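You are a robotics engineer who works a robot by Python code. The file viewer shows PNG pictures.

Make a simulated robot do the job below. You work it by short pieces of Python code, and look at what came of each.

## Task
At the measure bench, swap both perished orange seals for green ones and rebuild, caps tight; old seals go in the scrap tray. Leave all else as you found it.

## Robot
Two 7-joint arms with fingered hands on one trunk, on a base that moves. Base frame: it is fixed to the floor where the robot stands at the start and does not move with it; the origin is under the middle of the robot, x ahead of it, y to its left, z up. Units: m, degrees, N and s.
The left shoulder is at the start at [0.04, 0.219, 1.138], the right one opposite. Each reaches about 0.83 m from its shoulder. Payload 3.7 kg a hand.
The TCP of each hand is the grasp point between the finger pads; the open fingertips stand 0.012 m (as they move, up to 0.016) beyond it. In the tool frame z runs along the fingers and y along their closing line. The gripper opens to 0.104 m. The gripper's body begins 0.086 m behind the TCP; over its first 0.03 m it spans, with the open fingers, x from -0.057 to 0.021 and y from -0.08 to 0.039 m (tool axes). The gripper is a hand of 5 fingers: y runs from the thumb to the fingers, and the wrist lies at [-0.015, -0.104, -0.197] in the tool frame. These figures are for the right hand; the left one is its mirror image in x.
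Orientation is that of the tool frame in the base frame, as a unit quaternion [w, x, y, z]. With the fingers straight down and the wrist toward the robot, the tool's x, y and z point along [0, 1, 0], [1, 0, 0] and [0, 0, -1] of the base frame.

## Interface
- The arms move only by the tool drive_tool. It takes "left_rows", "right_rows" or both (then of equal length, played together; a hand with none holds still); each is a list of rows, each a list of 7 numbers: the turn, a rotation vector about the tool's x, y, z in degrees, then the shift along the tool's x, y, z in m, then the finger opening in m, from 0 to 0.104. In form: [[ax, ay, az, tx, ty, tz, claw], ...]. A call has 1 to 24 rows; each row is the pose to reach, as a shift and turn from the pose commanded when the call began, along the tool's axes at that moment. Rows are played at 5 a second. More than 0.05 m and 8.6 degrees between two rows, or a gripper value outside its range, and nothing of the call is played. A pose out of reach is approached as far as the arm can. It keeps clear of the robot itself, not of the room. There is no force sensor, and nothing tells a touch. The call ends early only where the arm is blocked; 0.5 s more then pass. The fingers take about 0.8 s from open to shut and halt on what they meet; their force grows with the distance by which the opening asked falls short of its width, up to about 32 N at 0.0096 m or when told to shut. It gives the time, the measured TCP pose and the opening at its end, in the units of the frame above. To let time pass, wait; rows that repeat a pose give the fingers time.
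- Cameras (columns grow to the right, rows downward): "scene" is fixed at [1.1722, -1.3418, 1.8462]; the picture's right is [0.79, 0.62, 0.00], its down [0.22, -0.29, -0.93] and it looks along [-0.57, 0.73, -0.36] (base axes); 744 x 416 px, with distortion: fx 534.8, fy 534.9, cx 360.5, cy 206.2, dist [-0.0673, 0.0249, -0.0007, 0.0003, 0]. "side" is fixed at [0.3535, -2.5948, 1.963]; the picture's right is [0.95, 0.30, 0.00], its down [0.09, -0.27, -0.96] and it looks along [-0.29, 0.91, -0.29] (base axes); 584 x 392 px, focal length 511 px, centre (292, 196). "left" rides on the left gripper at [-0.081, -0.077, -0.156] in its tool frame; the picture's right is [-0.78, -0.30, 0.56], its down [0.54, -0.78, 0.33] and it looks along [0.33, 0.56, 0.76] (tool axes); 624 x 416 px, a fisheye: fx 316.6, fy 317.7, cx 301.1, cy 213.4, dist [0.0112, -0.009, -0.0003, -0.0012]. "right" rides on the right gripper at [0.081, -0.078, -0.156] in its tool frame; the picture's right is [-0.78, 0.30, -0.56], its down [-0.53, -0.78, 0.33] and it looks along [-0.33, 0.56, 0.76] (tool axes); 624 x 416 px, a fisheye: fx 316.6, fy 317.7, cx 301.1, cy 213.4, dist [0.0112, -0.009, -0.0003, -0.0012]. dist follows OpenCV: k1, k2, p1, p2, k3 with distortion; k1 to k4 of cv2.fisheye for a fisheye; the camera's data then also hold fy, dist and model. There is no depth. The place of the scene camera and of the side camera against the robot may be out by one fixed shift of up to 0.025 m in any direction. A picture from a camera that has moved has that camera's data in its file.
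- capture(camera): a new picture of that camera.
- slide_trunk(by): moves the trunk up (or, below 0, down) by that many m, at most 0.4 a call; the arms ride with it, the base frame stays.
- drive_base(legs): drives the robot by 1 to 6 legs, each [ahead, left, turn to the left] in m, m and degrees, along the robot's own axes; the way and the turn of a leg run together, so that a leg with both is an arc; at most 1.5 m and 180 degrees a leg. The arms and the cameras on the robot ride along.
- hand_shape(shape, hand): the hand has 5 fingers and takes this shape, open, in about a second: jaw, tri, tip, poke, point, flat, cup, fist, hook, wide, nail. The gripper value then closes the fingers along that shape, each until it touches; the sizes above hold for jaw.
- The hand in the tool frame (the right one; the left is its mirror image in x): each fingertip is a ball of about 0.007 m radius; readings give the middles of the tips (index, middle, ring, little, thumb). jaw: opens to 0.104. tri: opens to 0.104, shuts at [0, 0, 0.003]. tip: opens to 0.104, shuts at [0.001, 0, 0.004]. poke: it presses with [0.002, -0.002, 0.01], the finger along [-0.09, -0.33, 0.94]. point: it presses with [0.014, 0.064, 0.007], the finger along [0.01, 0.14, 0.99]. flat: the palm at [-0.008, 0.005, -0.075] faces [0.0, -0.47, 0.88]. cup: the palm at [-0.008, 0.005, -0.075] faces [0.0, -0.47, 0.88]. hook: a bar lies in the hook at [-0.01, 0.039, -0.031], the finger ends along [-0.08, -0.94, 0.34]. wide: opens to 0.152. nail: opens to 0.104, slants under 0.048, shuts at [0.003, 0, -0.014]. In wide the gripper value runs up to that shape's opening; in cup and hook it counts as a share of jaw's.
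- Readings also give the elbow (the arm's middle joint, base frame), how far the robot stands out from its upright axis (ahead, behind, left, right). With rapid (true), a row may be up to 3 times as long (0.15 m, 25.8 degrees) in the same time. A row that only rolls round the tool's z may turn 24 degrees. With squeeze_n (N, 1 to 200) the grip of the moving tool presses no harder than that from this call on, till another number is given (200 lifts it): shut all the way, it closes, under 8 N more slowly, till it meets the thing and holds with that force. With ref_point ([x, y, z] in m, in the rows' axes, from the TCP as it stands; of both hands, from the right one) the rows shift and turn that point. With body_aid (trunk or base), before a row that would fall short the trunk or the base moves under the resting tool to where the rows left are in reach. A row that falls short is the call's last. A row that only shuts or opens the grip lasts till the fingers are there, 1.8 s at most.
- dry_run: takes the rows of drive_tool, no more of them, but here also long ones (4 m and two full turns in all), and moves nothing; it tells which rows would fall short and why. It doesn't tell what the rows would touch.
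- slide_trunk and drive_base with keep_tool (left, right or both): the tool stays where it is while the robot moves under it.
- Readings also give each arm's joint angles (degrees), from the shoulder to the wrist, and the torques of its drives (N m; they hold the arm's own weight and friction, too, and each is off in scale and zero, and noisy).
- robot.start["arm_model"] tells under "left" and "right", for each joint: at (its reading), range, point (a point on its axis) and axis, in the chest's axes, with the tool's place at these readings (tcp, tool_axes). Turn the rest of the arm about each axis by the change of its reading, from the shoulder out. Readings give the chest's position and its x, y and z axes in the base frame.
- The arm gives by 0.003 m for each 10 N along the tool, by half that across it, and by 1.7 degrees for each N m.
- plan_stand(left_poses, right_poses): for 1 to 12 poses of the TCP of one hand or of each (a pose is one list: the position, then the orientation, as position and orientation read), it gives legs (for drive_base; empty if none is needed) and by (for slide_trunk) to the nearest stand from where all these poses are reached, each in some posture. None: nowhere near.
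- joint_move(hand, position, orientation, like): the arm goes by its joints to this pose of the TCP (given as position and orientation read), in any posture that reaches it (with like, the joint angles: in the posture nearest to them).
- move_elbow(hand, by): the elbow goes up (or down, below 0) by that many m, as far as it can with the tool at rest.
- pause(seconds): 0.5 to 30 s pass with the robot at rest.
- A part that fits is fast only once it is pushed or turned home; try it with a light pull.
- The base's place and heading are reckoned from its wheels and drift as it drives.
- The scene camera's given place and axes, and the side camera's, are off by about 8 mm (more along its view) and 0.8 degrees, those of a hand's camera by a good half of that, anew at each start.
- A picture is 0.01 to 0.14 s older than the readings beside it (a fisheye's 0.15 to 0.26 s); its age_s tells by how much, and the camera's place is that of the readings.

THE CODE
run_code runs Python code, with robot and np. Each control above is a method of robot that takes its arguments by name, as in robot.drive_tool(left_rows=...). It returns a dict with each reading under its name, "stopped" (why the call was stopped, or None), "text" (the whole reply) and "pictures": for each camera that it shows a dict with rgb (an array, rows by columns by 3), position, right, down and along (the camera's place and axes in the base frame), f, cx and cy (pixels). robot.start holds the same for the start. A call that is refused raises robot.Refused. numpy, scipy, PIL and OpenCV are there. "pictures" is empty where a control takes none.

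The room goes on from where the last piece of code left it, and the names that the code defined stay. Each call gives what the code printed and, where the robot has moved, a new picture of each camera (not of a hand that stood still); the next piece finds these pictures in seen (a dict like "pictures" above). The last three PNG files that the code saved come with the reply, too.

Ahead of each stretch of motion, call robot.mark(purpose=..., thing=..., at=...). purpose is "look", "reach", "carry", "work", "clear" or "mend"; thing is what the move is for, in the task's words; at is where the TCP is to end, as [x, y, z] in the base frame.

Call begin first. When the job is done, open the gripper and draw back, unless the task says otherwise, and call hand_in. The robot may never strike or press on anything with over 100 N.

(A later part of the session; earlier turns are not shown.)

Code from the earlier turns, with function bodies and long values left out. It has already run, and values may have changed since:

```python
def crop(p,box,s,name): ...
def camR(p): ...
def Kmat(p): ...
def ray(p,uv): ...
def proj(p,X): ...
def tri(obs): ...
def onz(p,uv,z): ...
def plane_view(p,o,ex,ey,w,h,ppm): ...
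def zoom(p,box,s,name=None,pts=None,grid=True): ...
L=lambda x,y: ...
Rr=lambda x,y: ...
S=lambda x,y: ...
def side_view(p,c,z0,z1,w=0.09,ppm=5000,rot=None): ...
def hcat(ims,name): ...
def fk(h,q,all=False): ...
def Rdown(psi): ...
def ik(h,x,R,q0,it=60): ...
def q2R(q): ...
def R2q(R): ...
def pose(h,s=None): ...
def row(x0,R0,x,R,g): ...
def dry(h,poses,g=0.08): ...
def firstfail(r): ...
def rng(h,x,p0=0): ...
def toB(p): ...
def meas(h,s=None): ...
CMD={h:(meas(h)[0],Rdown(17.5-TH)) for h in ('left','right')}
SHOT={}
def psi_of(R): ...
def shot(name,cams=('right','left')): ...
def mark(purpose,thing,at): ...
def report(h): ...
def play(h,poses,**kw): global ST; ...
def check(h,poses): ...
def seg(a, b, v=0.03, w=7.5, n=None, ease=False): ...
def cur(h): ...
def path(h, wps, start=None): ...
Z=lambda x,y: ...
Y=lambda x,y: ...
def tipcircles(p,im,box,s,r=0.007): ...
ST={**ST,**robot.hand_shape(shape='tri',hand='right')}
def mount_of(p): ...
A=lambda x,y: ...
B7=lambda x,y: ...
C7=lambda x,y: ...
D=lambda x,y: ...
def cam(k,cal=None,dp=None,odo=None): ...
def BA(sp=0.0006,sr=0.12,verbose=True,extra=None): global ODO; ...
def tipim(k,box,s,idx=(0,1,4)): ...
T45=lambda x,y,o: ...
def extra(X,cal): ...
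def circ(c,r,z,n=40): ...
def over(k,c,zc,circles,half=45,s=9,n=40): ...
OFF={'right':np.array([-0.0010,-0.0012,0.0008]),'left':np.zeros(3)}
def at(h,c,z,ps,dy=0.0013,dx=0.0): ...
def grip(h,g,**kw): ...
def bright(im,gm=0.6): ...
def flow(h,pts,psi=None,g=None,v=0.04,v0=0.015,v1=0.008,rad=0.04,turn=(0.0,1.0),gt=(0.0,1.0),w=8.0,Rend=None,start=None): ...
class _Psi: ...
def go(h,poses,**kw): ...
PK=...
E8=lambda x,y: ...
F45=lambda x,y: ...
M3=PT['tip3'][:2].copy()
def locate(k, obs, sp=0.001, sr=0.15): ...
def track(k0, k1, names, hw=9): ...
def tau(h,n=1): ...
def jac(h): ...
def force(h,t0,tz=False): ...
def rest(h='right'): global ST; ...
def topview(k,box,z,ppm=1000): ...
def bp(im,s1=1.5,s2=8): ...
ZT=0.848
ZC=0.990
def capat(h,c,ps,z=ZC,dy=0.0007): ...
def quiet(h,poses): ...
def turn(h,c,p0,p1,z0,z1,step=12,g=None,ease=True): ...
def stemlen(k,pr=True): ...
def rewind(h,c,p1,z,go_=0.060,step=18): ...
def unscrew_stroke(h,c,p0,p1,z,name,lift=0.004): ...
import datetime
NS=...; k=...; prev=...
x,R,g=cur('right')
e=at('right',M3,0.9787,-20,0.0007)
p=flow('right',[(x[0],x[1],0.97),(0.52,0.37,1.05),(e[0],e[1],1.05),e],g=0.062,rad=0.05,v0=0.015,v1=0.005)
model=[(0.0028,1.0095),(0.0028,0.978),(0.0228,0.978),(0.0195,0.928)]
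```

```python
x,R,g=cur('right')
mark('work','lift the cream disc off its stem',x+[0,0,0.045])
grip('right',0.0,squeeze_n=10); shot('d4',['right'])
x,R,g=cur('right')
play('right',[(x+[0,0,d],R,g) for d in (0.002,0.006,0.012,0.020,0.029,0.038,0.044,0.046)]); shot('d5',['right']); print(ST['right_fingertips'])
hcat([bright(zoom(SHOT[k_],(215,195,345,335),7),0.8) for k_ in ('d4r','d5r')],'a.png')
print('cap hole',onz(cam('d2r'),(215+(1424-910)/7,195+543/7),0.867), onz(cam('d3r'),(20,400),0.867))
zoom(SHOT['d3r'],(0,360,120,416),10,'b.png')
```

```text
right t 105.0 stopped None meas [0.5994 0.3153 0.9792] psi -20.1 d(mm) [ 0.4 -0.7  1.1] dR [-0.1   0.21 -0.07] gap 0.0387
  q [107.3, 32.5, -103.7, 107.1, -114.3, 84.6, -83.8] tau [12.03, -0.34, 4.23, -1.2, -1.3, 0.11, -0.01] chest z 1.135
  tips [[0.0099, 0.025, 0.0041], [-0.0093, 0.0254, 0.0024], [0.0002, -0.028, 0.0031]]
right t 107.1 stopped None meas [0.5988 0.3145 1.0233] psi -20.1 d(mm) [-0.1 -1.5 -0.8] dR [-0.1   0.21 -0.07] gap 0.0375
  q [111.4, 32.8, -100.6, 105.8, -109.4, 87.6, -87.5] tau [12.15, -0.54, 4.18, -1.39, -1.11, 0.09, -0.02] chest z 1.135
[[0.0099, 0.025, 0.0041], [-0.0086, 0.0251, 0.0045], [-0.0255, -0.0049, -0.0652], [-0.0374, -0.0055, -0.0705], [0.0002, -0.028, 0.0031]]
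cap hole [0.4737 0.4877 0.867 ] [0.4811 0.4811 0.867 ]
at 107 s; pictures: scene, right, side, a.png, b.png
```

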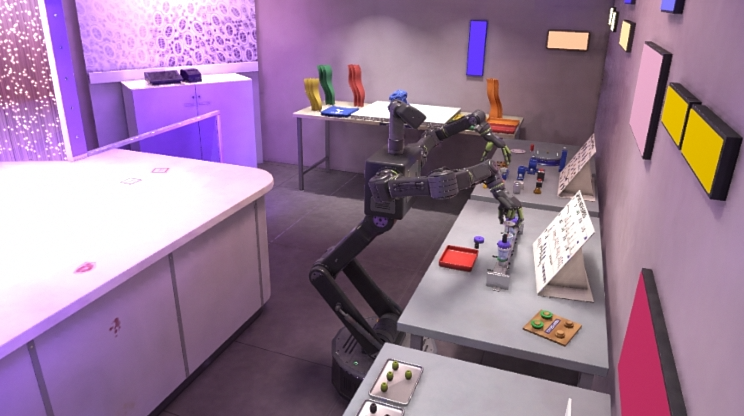

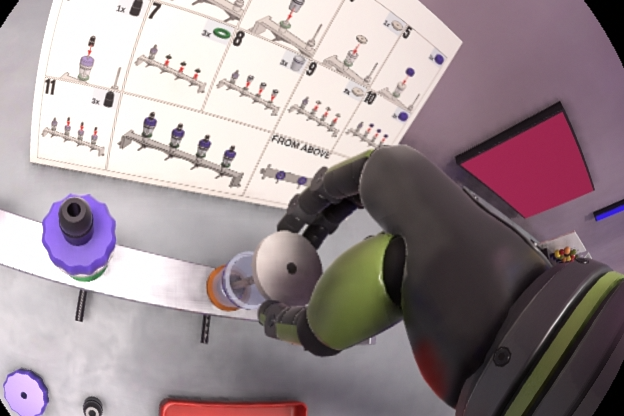

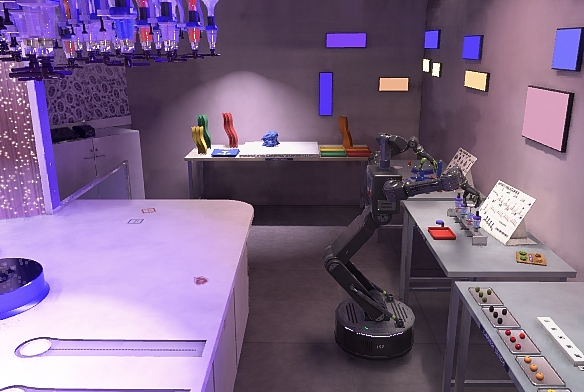

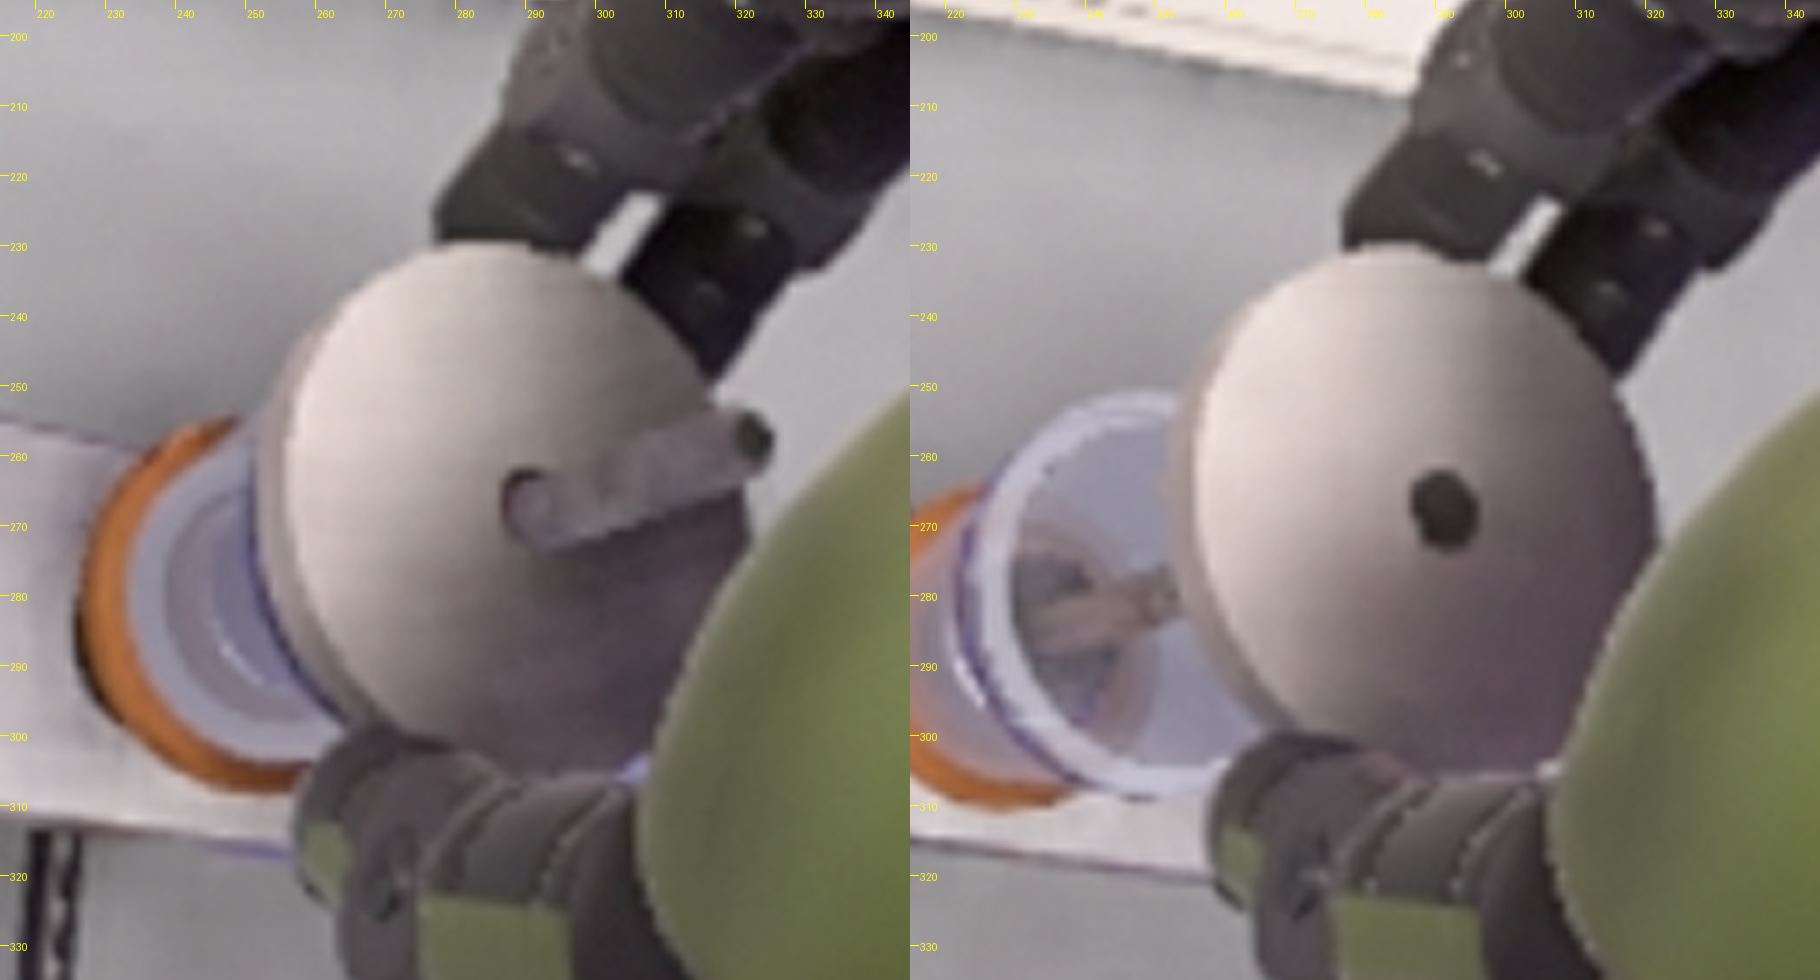

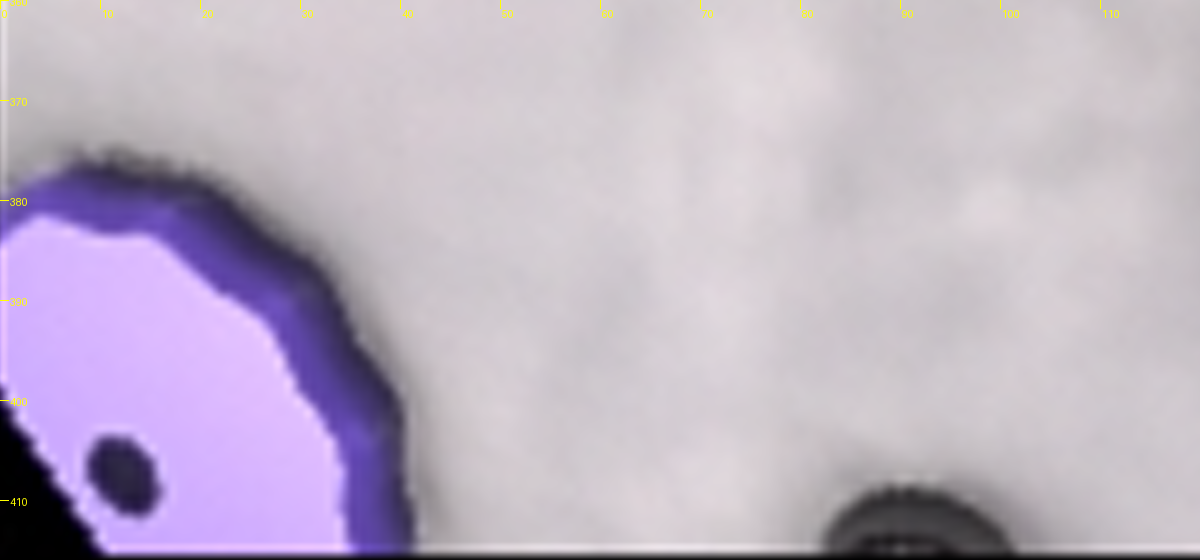

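```python
def blob(k,uv,r=7,dark=True):
    im=SHOT[k]['rgb'].astype(float).max(2); u,v=uv
    for _ in range(3):
        yy,xx=np.mgrid[0:416,0:624]; m=(xx-u)**2+(yy-v)**2<r*r; vals=im[m]; lo,hi=np.percentile(vals,5),np.percentile(vals,80)
        w=np.clip(((hi+lo)/2+0.2*(hi-lo)-im)/(0.4*(hi-lo)),0,1)*m; u,v=(w*xx).sum()/w.sum(),(w*yy).sum()/w.sum()
    return np.array([u,v])
def intool(k,uv,zt):
    p=cam(k); x,R=p['tool']; o=R.T@(p['position']-x); d=R.T@ray(p,uv); return o+d*(zt-o[2])/d[2]
ob=[(cam('d2r'),blob('d2r',(288.4,272.6),9)),(cam('d3r'),blob('d3r',(12.3,407.5),6)),(cam('d5r'),blob('d5r',(24,395),6))]
print(tri(ob),[onz(p,uv,0.8665) for p,uv in ob])
hd=intool('d5r',blob('d5r',(291.2,267.9),9),0.0007); print('disc in tool',hd)
CAP3=np.array([0.4738,0.4880]); ZCAPTOP=0.8665
e=at('right',CAP3,ZCAPTOP+0.0067,-20,hd[1],hd[0]); x,R,g=cur('right')
mark('carry','cream disc, onto the parked cap',e)
p=flow('right',[(0.57,0.335,1.045),(0.51,0.39,1.03),(e[0],e[1],0.96),e],rad=0.05,v0=0.01,v1=0.003)
print(len(p)); go('right',p); shot('d6',['right'])
hcat([bright(zoom(SHOT[k_],(215,195,345,335),7),0.8) for k_ in ('d6r',)],'a.png')
```

```text
(array([0.4738, 0.4883, 0.868 ]), [array([-0.3, -0.6]), array([-0.2, -0.8]), array([0.3, 1.1])]) [array([0.4738, 0.4872, 0.8665]), array([0.4727, 0.4886, 0.8665]), array([0.4743, 0.4889, 0.8665])]
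disc in tool [-0.0013  0.0003  0.0007]
13
right t 109.9 stopped None meas [0.4757 0.4873 0.8753] psi -20.1 d(mm) [ 1.  -1.8  2.7] dR [-0.05  0.1  -0.07] gap 0.0378
  q [98.4, -0.1, -109.1, 109.4, -116.8, 93.5, -47.9] tau [10.5, 0.86, 3.37, 0.06, -0.31, 0.34, 0.03] chest z 1.1347
at 110 s; pictures: scene, right, side, a.png
```

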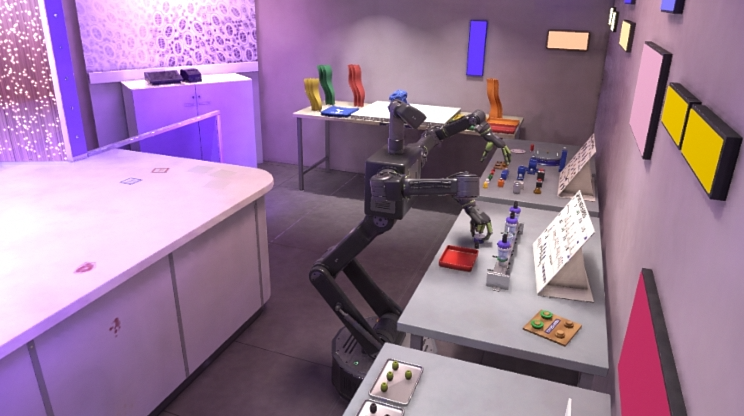

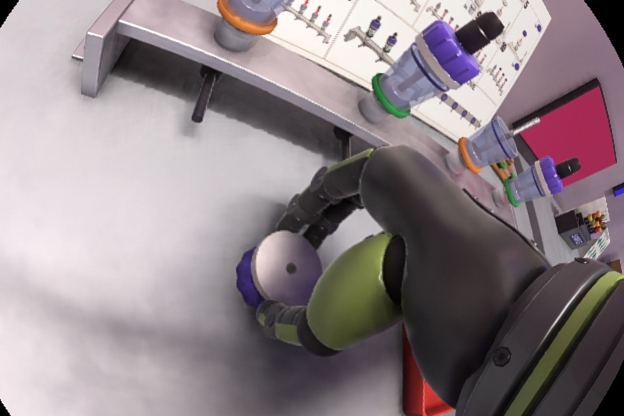

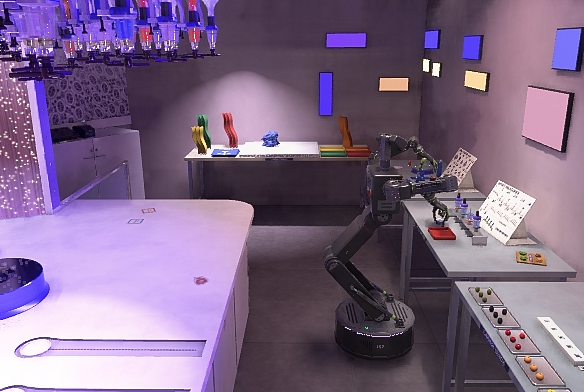

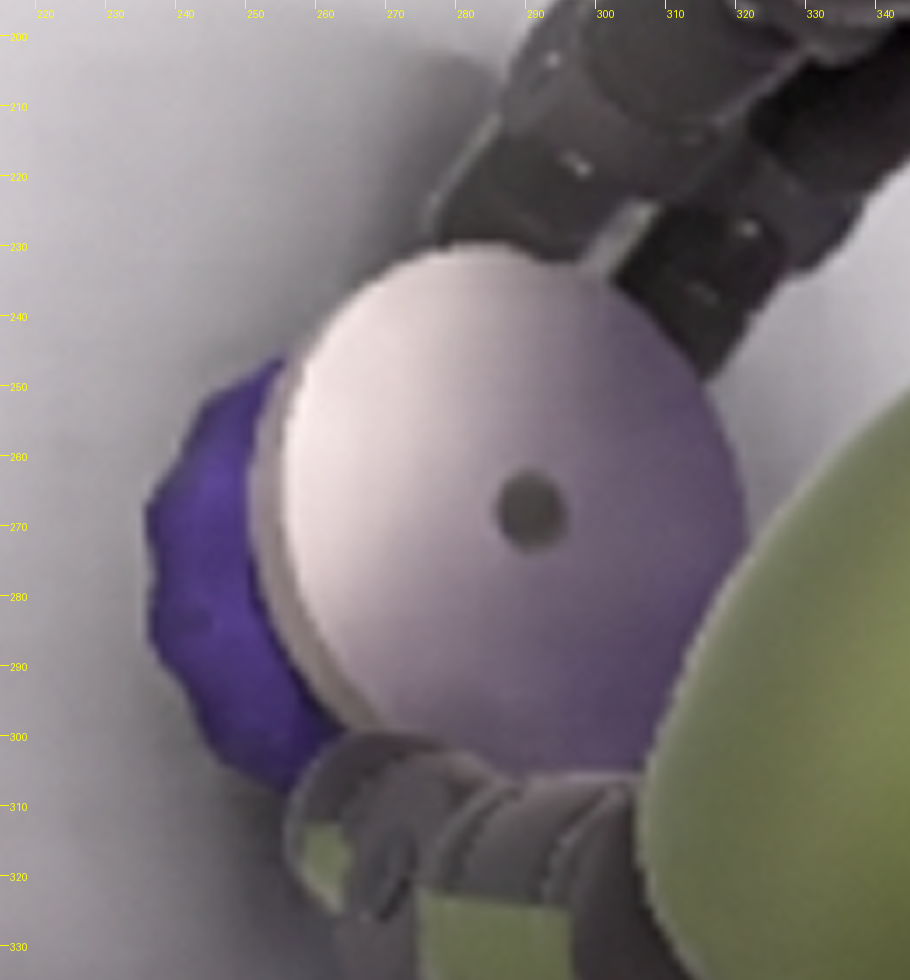

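```python
ZT=0.850
x,R,g=cur('right')
mark('clear','cream disc',x+[0,0,0.04])
play('right',[(x+[0,0,0.001],R,0.041),(x+[0,0,0.0015],R,0.048),(x+[0,0,0.003],R,0.058),(x+[0,0,0.012],R,0.060)]); shot('d7',['right'])
e=at('right',M3,0.961,-20,0.0007)
mark('reach','clear chamber of the third measure',e)
p=flow('right',[(x[0],x[1],0.97),(0.52,0.37,1.05),(e[0],e[1],1.05),e],g=0.058,rad=0.05,v0=0.015,v1=0.005)
print(len(p)); go('right',p); shot('e1',['right'])
model=[(0.0028,1.0095),(0.020,0.972),(0.0195,0.928)]
hcat([bright(over('e1r',M3,0.965,model,65,7),0.8),bright(zoom(SHOT['d7r'],(215,195,345,335),7),0.8)],'a.png')
```

```text
right t 111.6 stopped None meas [0.4746 0.4883 0.8855] psi -20.1 d(mm) [-0.1 -0.8  0.9] dR [-0.15  0.05 -0.07] gap 0.0596
  q [99.5, 0.0, -107.9, 109.8, -115.4, 94.2, -48.4] tau [10.8, 0.97, 3.6, -0.65, -0.89, 0.5, 0.0] chest z 1.1347
14
right t 114.8 stopped None meas [0.5982 0.3139 0.9623] psi -20.1 d(mm) [-0.8 -2.1  1.9] dR [-0.1   0.21 -0.07] gap 0.058
  q [104.6, 32.9, -103.8, 108.0, -117.2, 84.3, -82.4] tau [11.93, -0.61, 4.18, -0.71, -1.22, 0.21, 0.08] chest z 1.1372
at 115 s; pictures: scene, right, side, a.png
```

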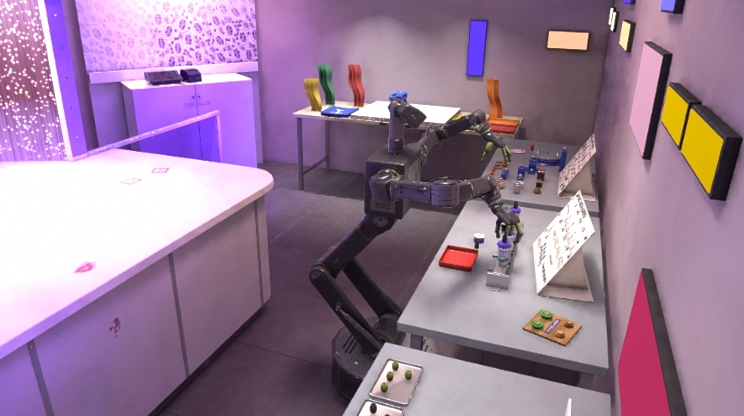

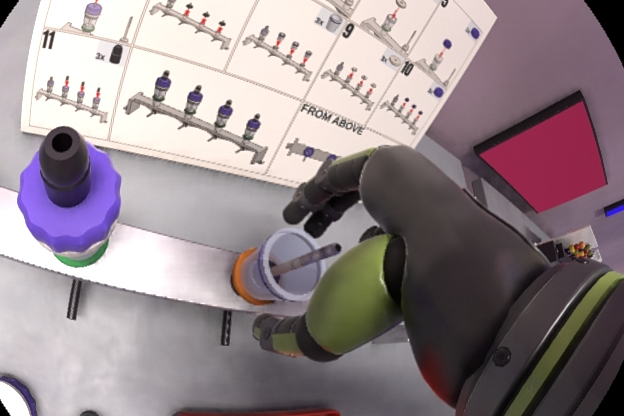

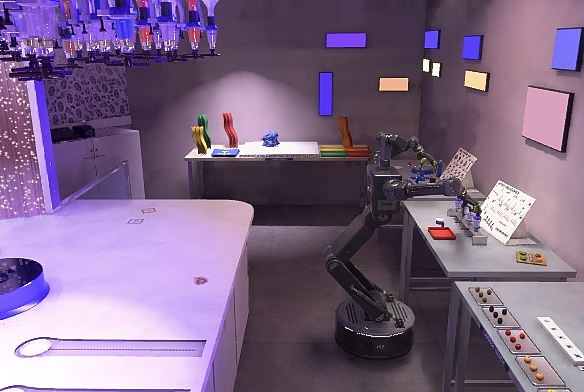

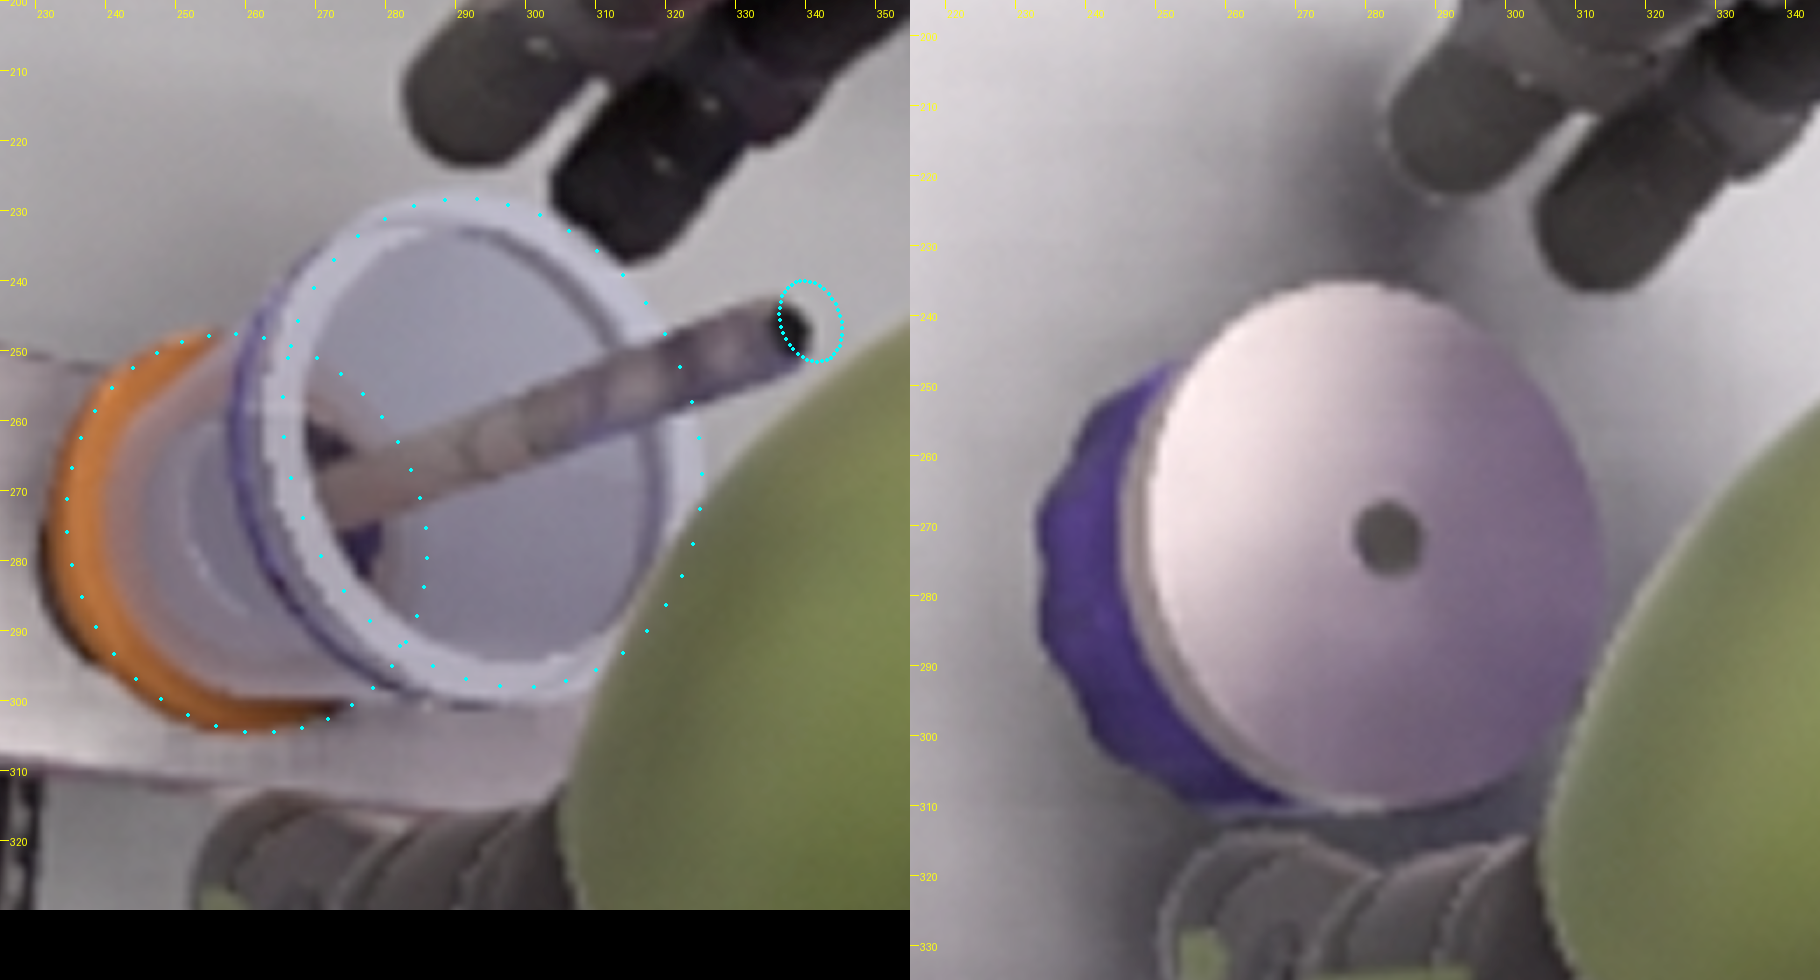

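```python
x,R,g=cur('right')
mark('work','lift the chamber off its stem',x+[0,0,0.09])
grip('right',0.0,squeeze_n=10); shot('e2',['right'])
x,R,g=cur('right')
play('right',[(x+[0,0,d],R,g) for d in (0.002,0.006,0.013,0.025,0.042,0.060,0.076,0.087,0.090)]); shot('e3',['right']); print(ST['right_fingertips'])
hcat([bright(over('e2r',M3,0.965,model,65,7),0.8),bright(zoom(SHOT['e3r'],(195,195,345,335),7),0.8)],'a.png')
```

```text
right t 116.3 stopped None meas [0.5982 0.3139 0.9626] psi -20.1 d(mm) [-0.8 -2.1  2.2] dR [-0.15  0.05 -0.07] gap 0.0309
  q [104.6, 32.9, -103.8, 108.0, -117.2, 84.4, -82.4] tau [11.8, -0.3, 4.11, -0.49, -1.07, 0.13, 0.07] chest z 1.1372
  tips [[0.0093, 0.0215, 0.0047], [-0.0086, 0.0206, 0.0041], [-0.0002, -0.0265, 0.003]]
right t 118.5 stopped None meas [0.5977 0.3141 1.0502] psi -20.1 d(mm) [-1.2 -1.9 -0.2] dR [-0.1   0.21 -0.07] gap 0.0297
  q [112.6, 32.6, -97.6, 104.2, -107.4, 90.2, -90.0] tau [11.89, -0.89, 4.06, -1.5, -1.2, 0.01, 0.0] chest z 1.1372
[[0.0093, 0.0202, 0.0039], [-0.0086, 0.0206, 0.0041], [-0.0253, -0.0056, -0.0649], [-0.0373, -0.0059, -0.0706], [-0.0002, -0.0265, 0.003]]
at 119 s; pictures: scene, right, side, a.png
```

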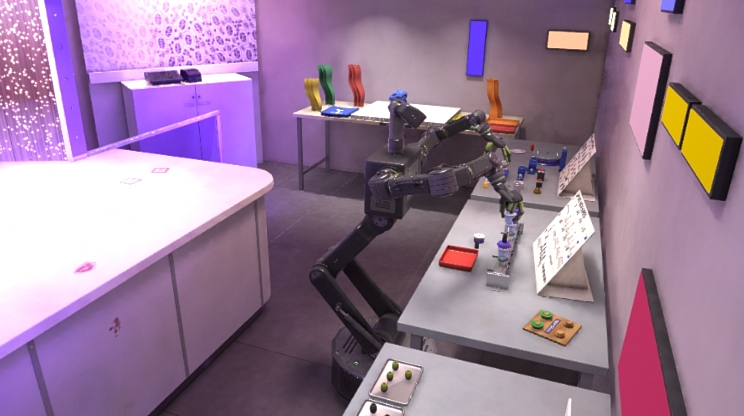

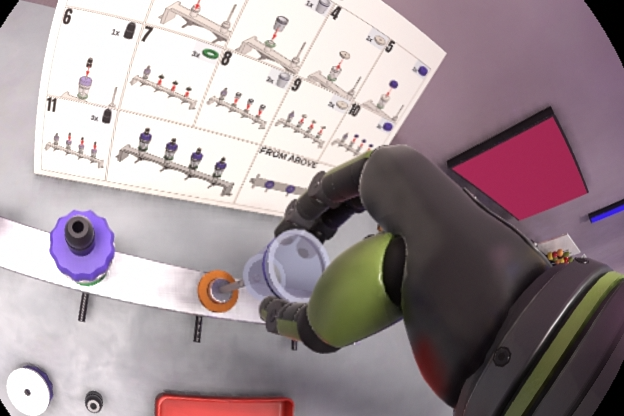

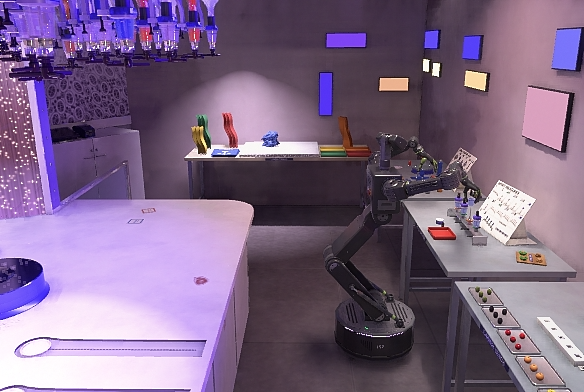

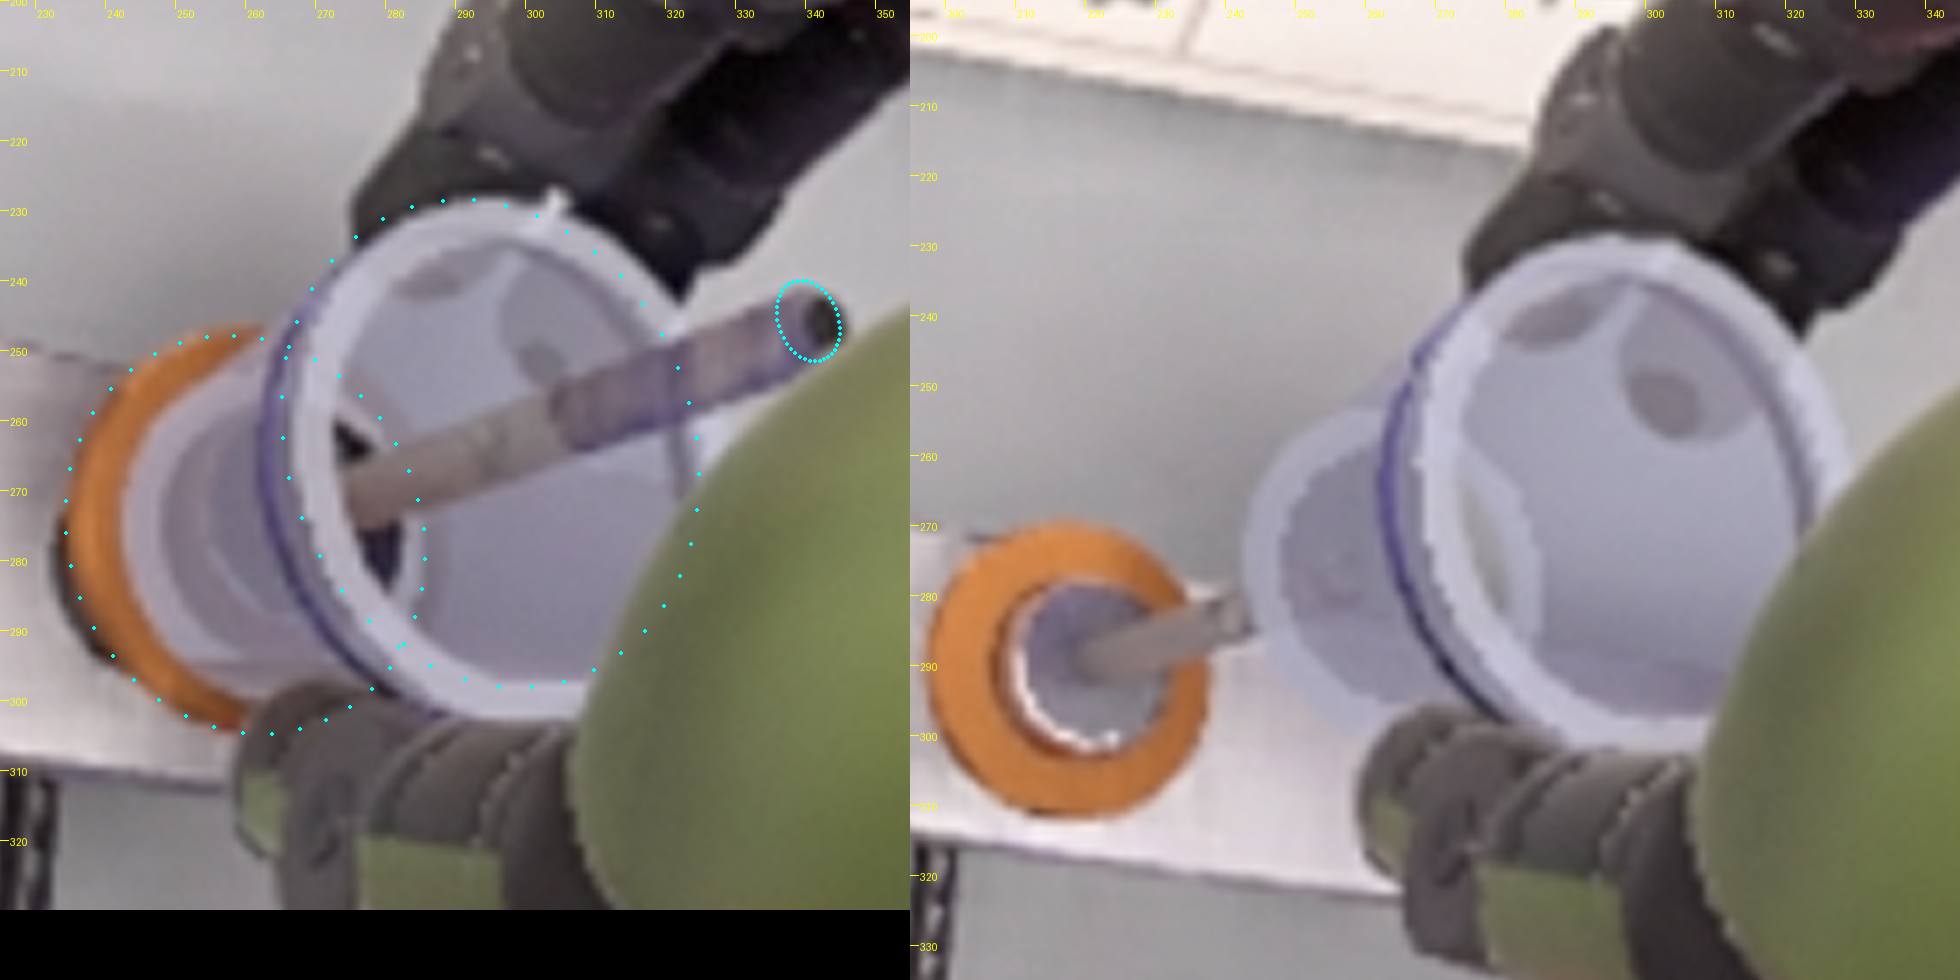

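```python
OFF['right']=np.array([-0.0004,-0.0008,0.0006])
e=at('right',PK['chamber'],ZT+0.0303,-20,0.0)
mark('carry','clear chamber, to the bench top',e)
p=flow('right',[(0.56,0.335,1.055),(0.49,0.44,1.01),(e[0],e[1],0.95),e],rad=0.05,v0=0.01,v1=0.003)
print(len(p)); go('right',p); shot('e4',['right'])
hcat([bright(zoom(SHOT['e4r'],(215,195,345,335),7),0.8),side_view(cam('e4r'),M3,0.89,1.02,0.07,7000)],'a.png')
```

```text
15
right t 122.0 stopped None meas [0.4768 0.5602 0.8818] psi -19.9 d(mm) [ 1.4 -0.6  2.1] dR [-0.1   0.21  0.09] gap 0.0298
  q [87.5, -9.9, -98.7, 95.1, -123.5, 103.4, -56.3] tau [11.04, 0.58, 3.89, 0.18, -1.02, 0.38, 0.04] chest z 1.137
at 122 s; pictures: scene, right, side, a.png
```

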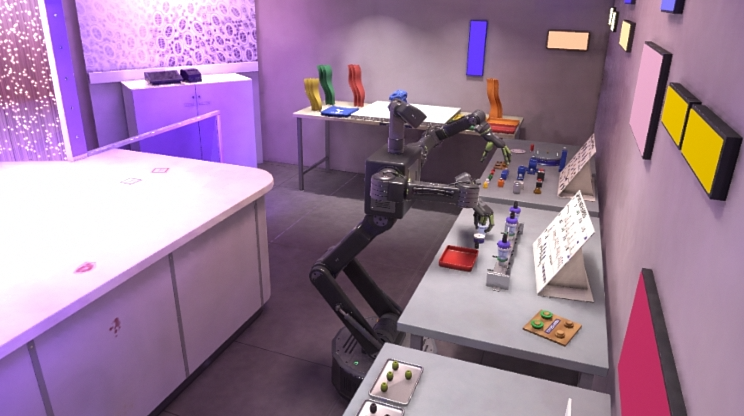

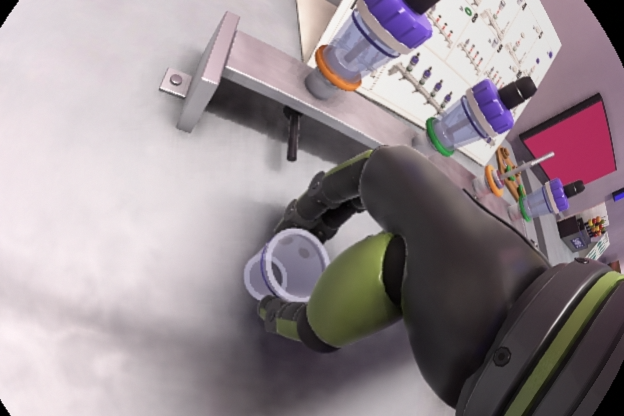

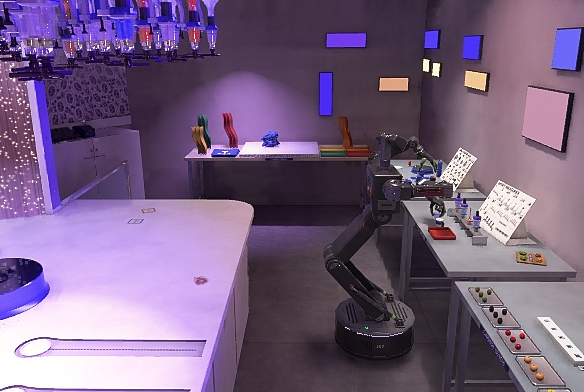

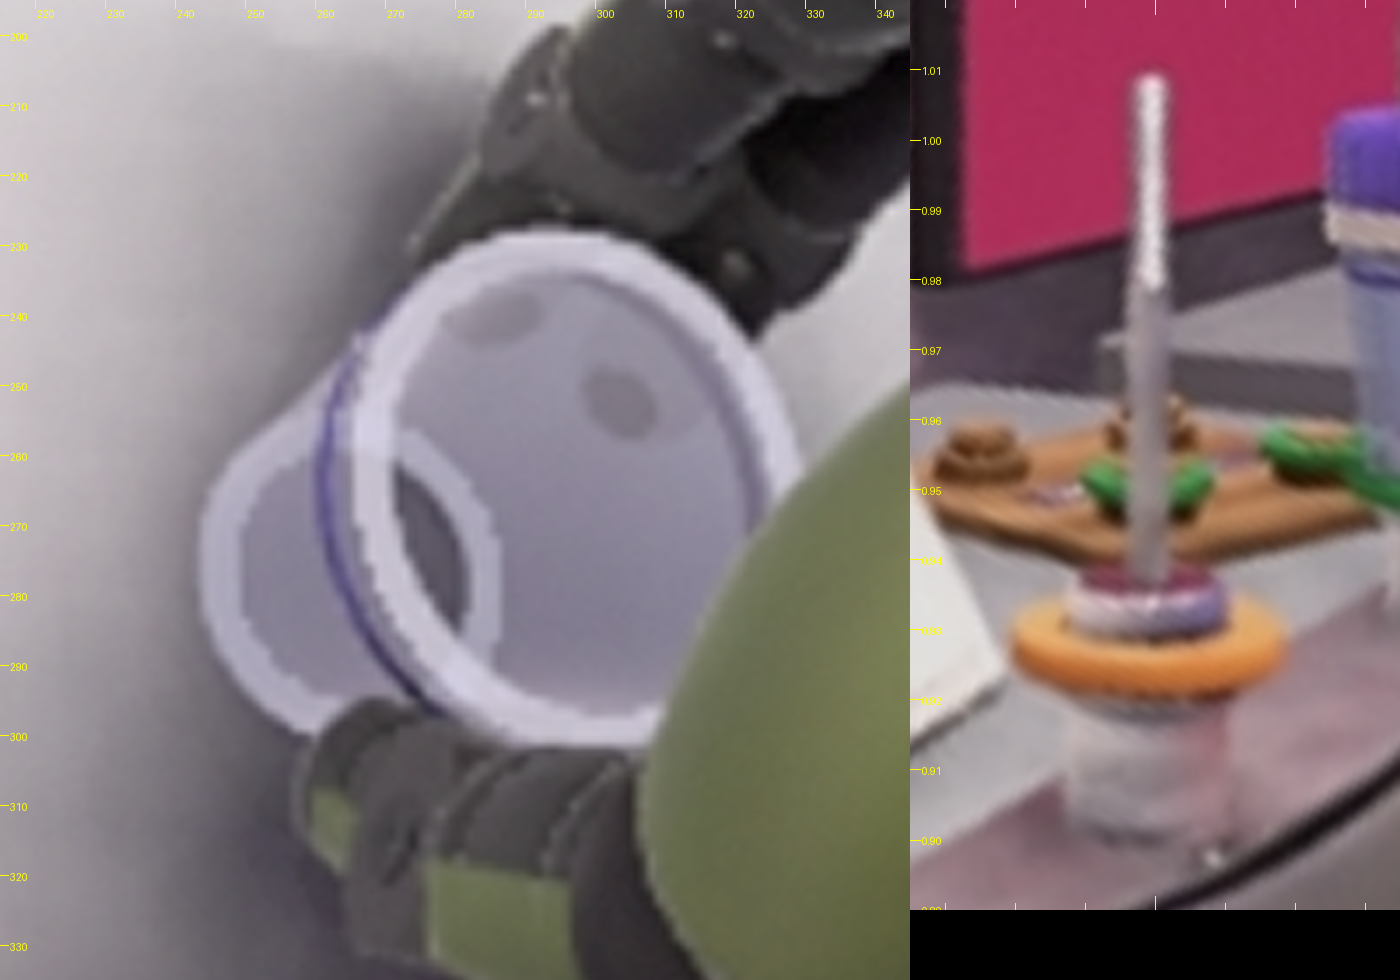

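```python
x,R,g=cur('right')
mark('clear','clear chamber',x+[0,0,0.05])
play('right',[(x+[0,0,0.0005],R,0.032),(x+[0,0,0.001],R,0.040),(x+[0,0,0.002],R,0.052),(x+[0,0,0.010],R,0.058)]); shot('e5',['right'])
e=at('right',M3,0.9335,-35,0.0007)
mark('reach','orange seal of the third measure',e)
p=flow('right',[(x[0],x[1],0.96),(0.52,0.38,1.05),(e[0],e[1],1.05),e+[0,0,0.008]],psi=-35,g=0.056,rad=0.05,v0=0.015,v1=0.005,turn=(0.1,0.7))
p+=[(e+[0,0,d],p[-1][1],0.056) for d in (0.004,0.0015,0)]
print(len(p)); go('right',p); rest(); shot('f1',['right'])
model=[(0.0028,1.0095),(0.012,0.937),(0.0195,0.928)]
hcat([bright(over('f1r',M3,0.97,model,80,6),0.8),bright(zoom(SHOT['e5r'],(215,195,345,335),7),0.8)],'a.png')
```

```text
right t 123.9 stopped None meas [0.4757 0.5581 0.8901] psi -20.1 d(mm) [ 0.3 -2.7  0.4] dR [-0.05  0.1  -0.07] gap 0.0584
  q [88.4, -9.6, -97.8, 95.8, -122.7, 104.1, -56.4] tau [10.62, -0.01, 3.8, -0.09, -0.98, 0.46, 0.0] chest z 1.137
19
right t 128.0 stopped None meas [0.5964 0.3166 0.9339] psi -35.0 d(mm) [-2.3 -0.5  1. ] dR [ 0.14  0.29 -0.05] gap 0.0562
  q [105.5, 26.2, -110.2, 103.8, -113.9, 87.9, -65.9] tau [12.48, 0.75, 3.96, -0.85, -1.11, 0.36, 0.0] chest z 1.1373
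right t 128.5 stopped None meas [0.5966 0.3164 0.9339] psi -35.2 d(mm) [-2.1 -0.7  1. ] dR [ 0.14  0.29 -0.21] gap 0.0562
  q [105.5, 26.2, -110.2, 103.8, -113.9, 87.9, -65.9] tau [12.67, 0.43, 3.91, -0.98, -1.06, 0.38, 0.02] chest z 1.1373
at 129 s; pictures: scene, right, side, a.png
```

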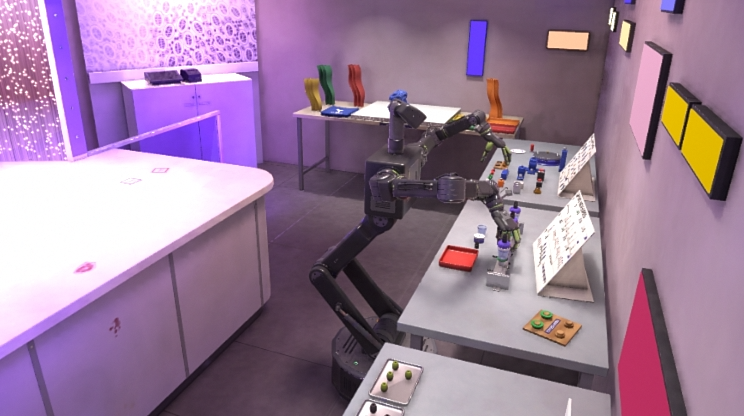

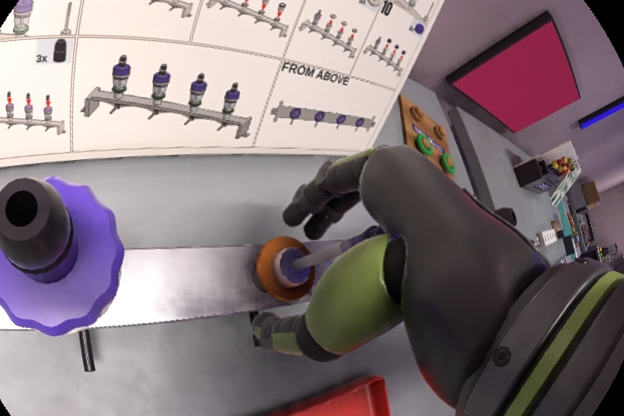

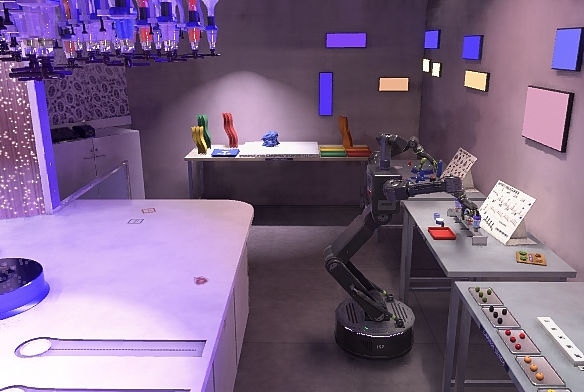

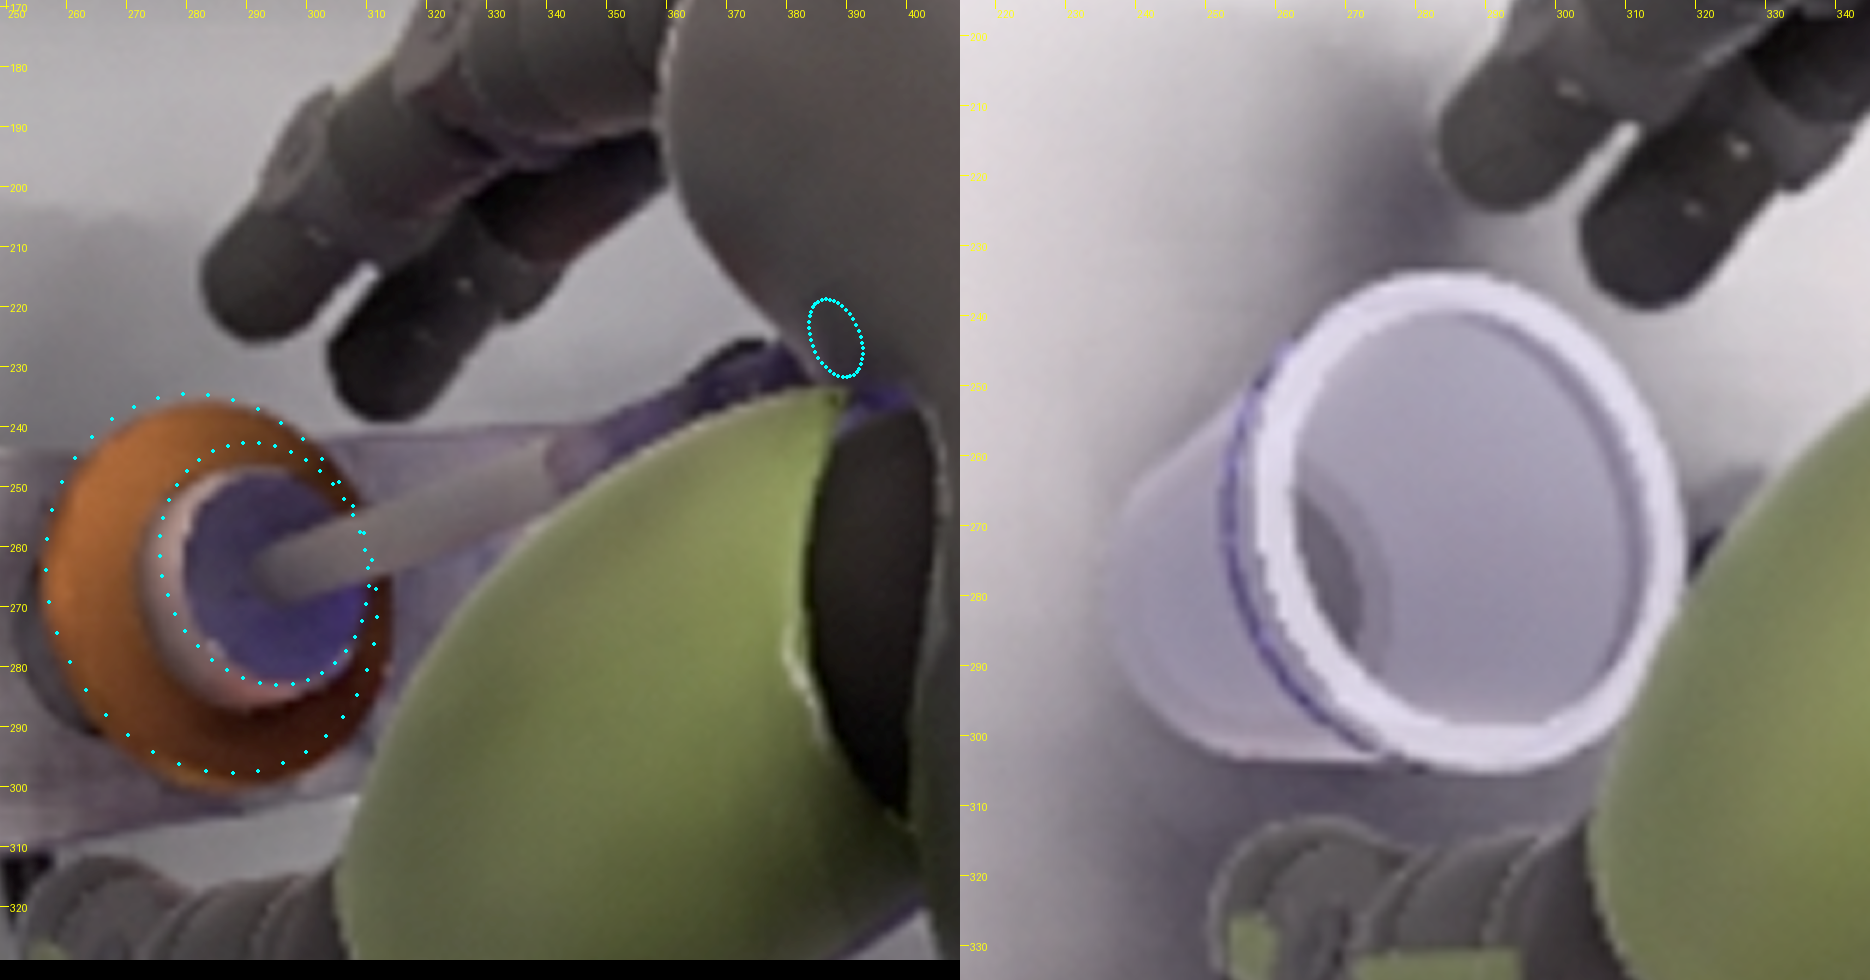

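```python
x,R,g=cur('right')
mark('work','pull the orange seal off the third measure',x+[0,0,0.095])
grip('right',0.0,squeeze_n=12); shot('f2',['right']); t0=tau('right')
x,R,g=cur('right')
play('right',[(x+[0,0,d],R,g) for d in (0.002,0.005,0.009,0.013,0.015)]); shot('f3',['right']); print(ST['right_fingertips'],force('right',t0))
hcat([bright(zoom(SHOT[k_],(215,195,345,335),7),0.8) for k_ in ('f2r','f3r')],'a.png')
```

```text
right t 130.4 stopped None meas [0.5977 0.316  0.9343] psi -35.2 d(mm) [-1.  -1.1  1.4] dR [ 0.14  0.29 -0.21] gap 0.0296
  q [105.5, 26.2, -110.2, 103.8, -113.9, 88.0, -65.9] tau [12.46, -1.05, 4.28, -0.6, -0.69, 0.08, 0.03] chest z 1.1373
  tips [[0.0095, 0.0213, 0.0037], [-0.009, 0.0216, 0.0045], [0.0002, -0.0239, 0.0034]]
right t 131.9 stopped None meas [0.5975 0.3157 0.9462] psi -35.2 d(mm) [-1.2 -1.5 -1.7] dR [ 0.25  0.33 -0.21] gap 0.0294
  q [106.8, 26.6, -109.2, 103.8, -112.5, 88.8, -67.1] tau [12.89, 0.74, 3.96, -0.85, -1.15, 0.35, 0.07] chest z 1.1373
[[0.0095, 0.0213, 0.0037], [-0.0091, 0.0209, 0.0037], [-0.0252, -0.0034, -0.0649], [-0.0372, -0.0051, -0.0701], [0.0001, -0.025, 0.0028]] [-1.29  1.7  -0.32]
at 132 s; pictures: scene, right, side, a.png
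```

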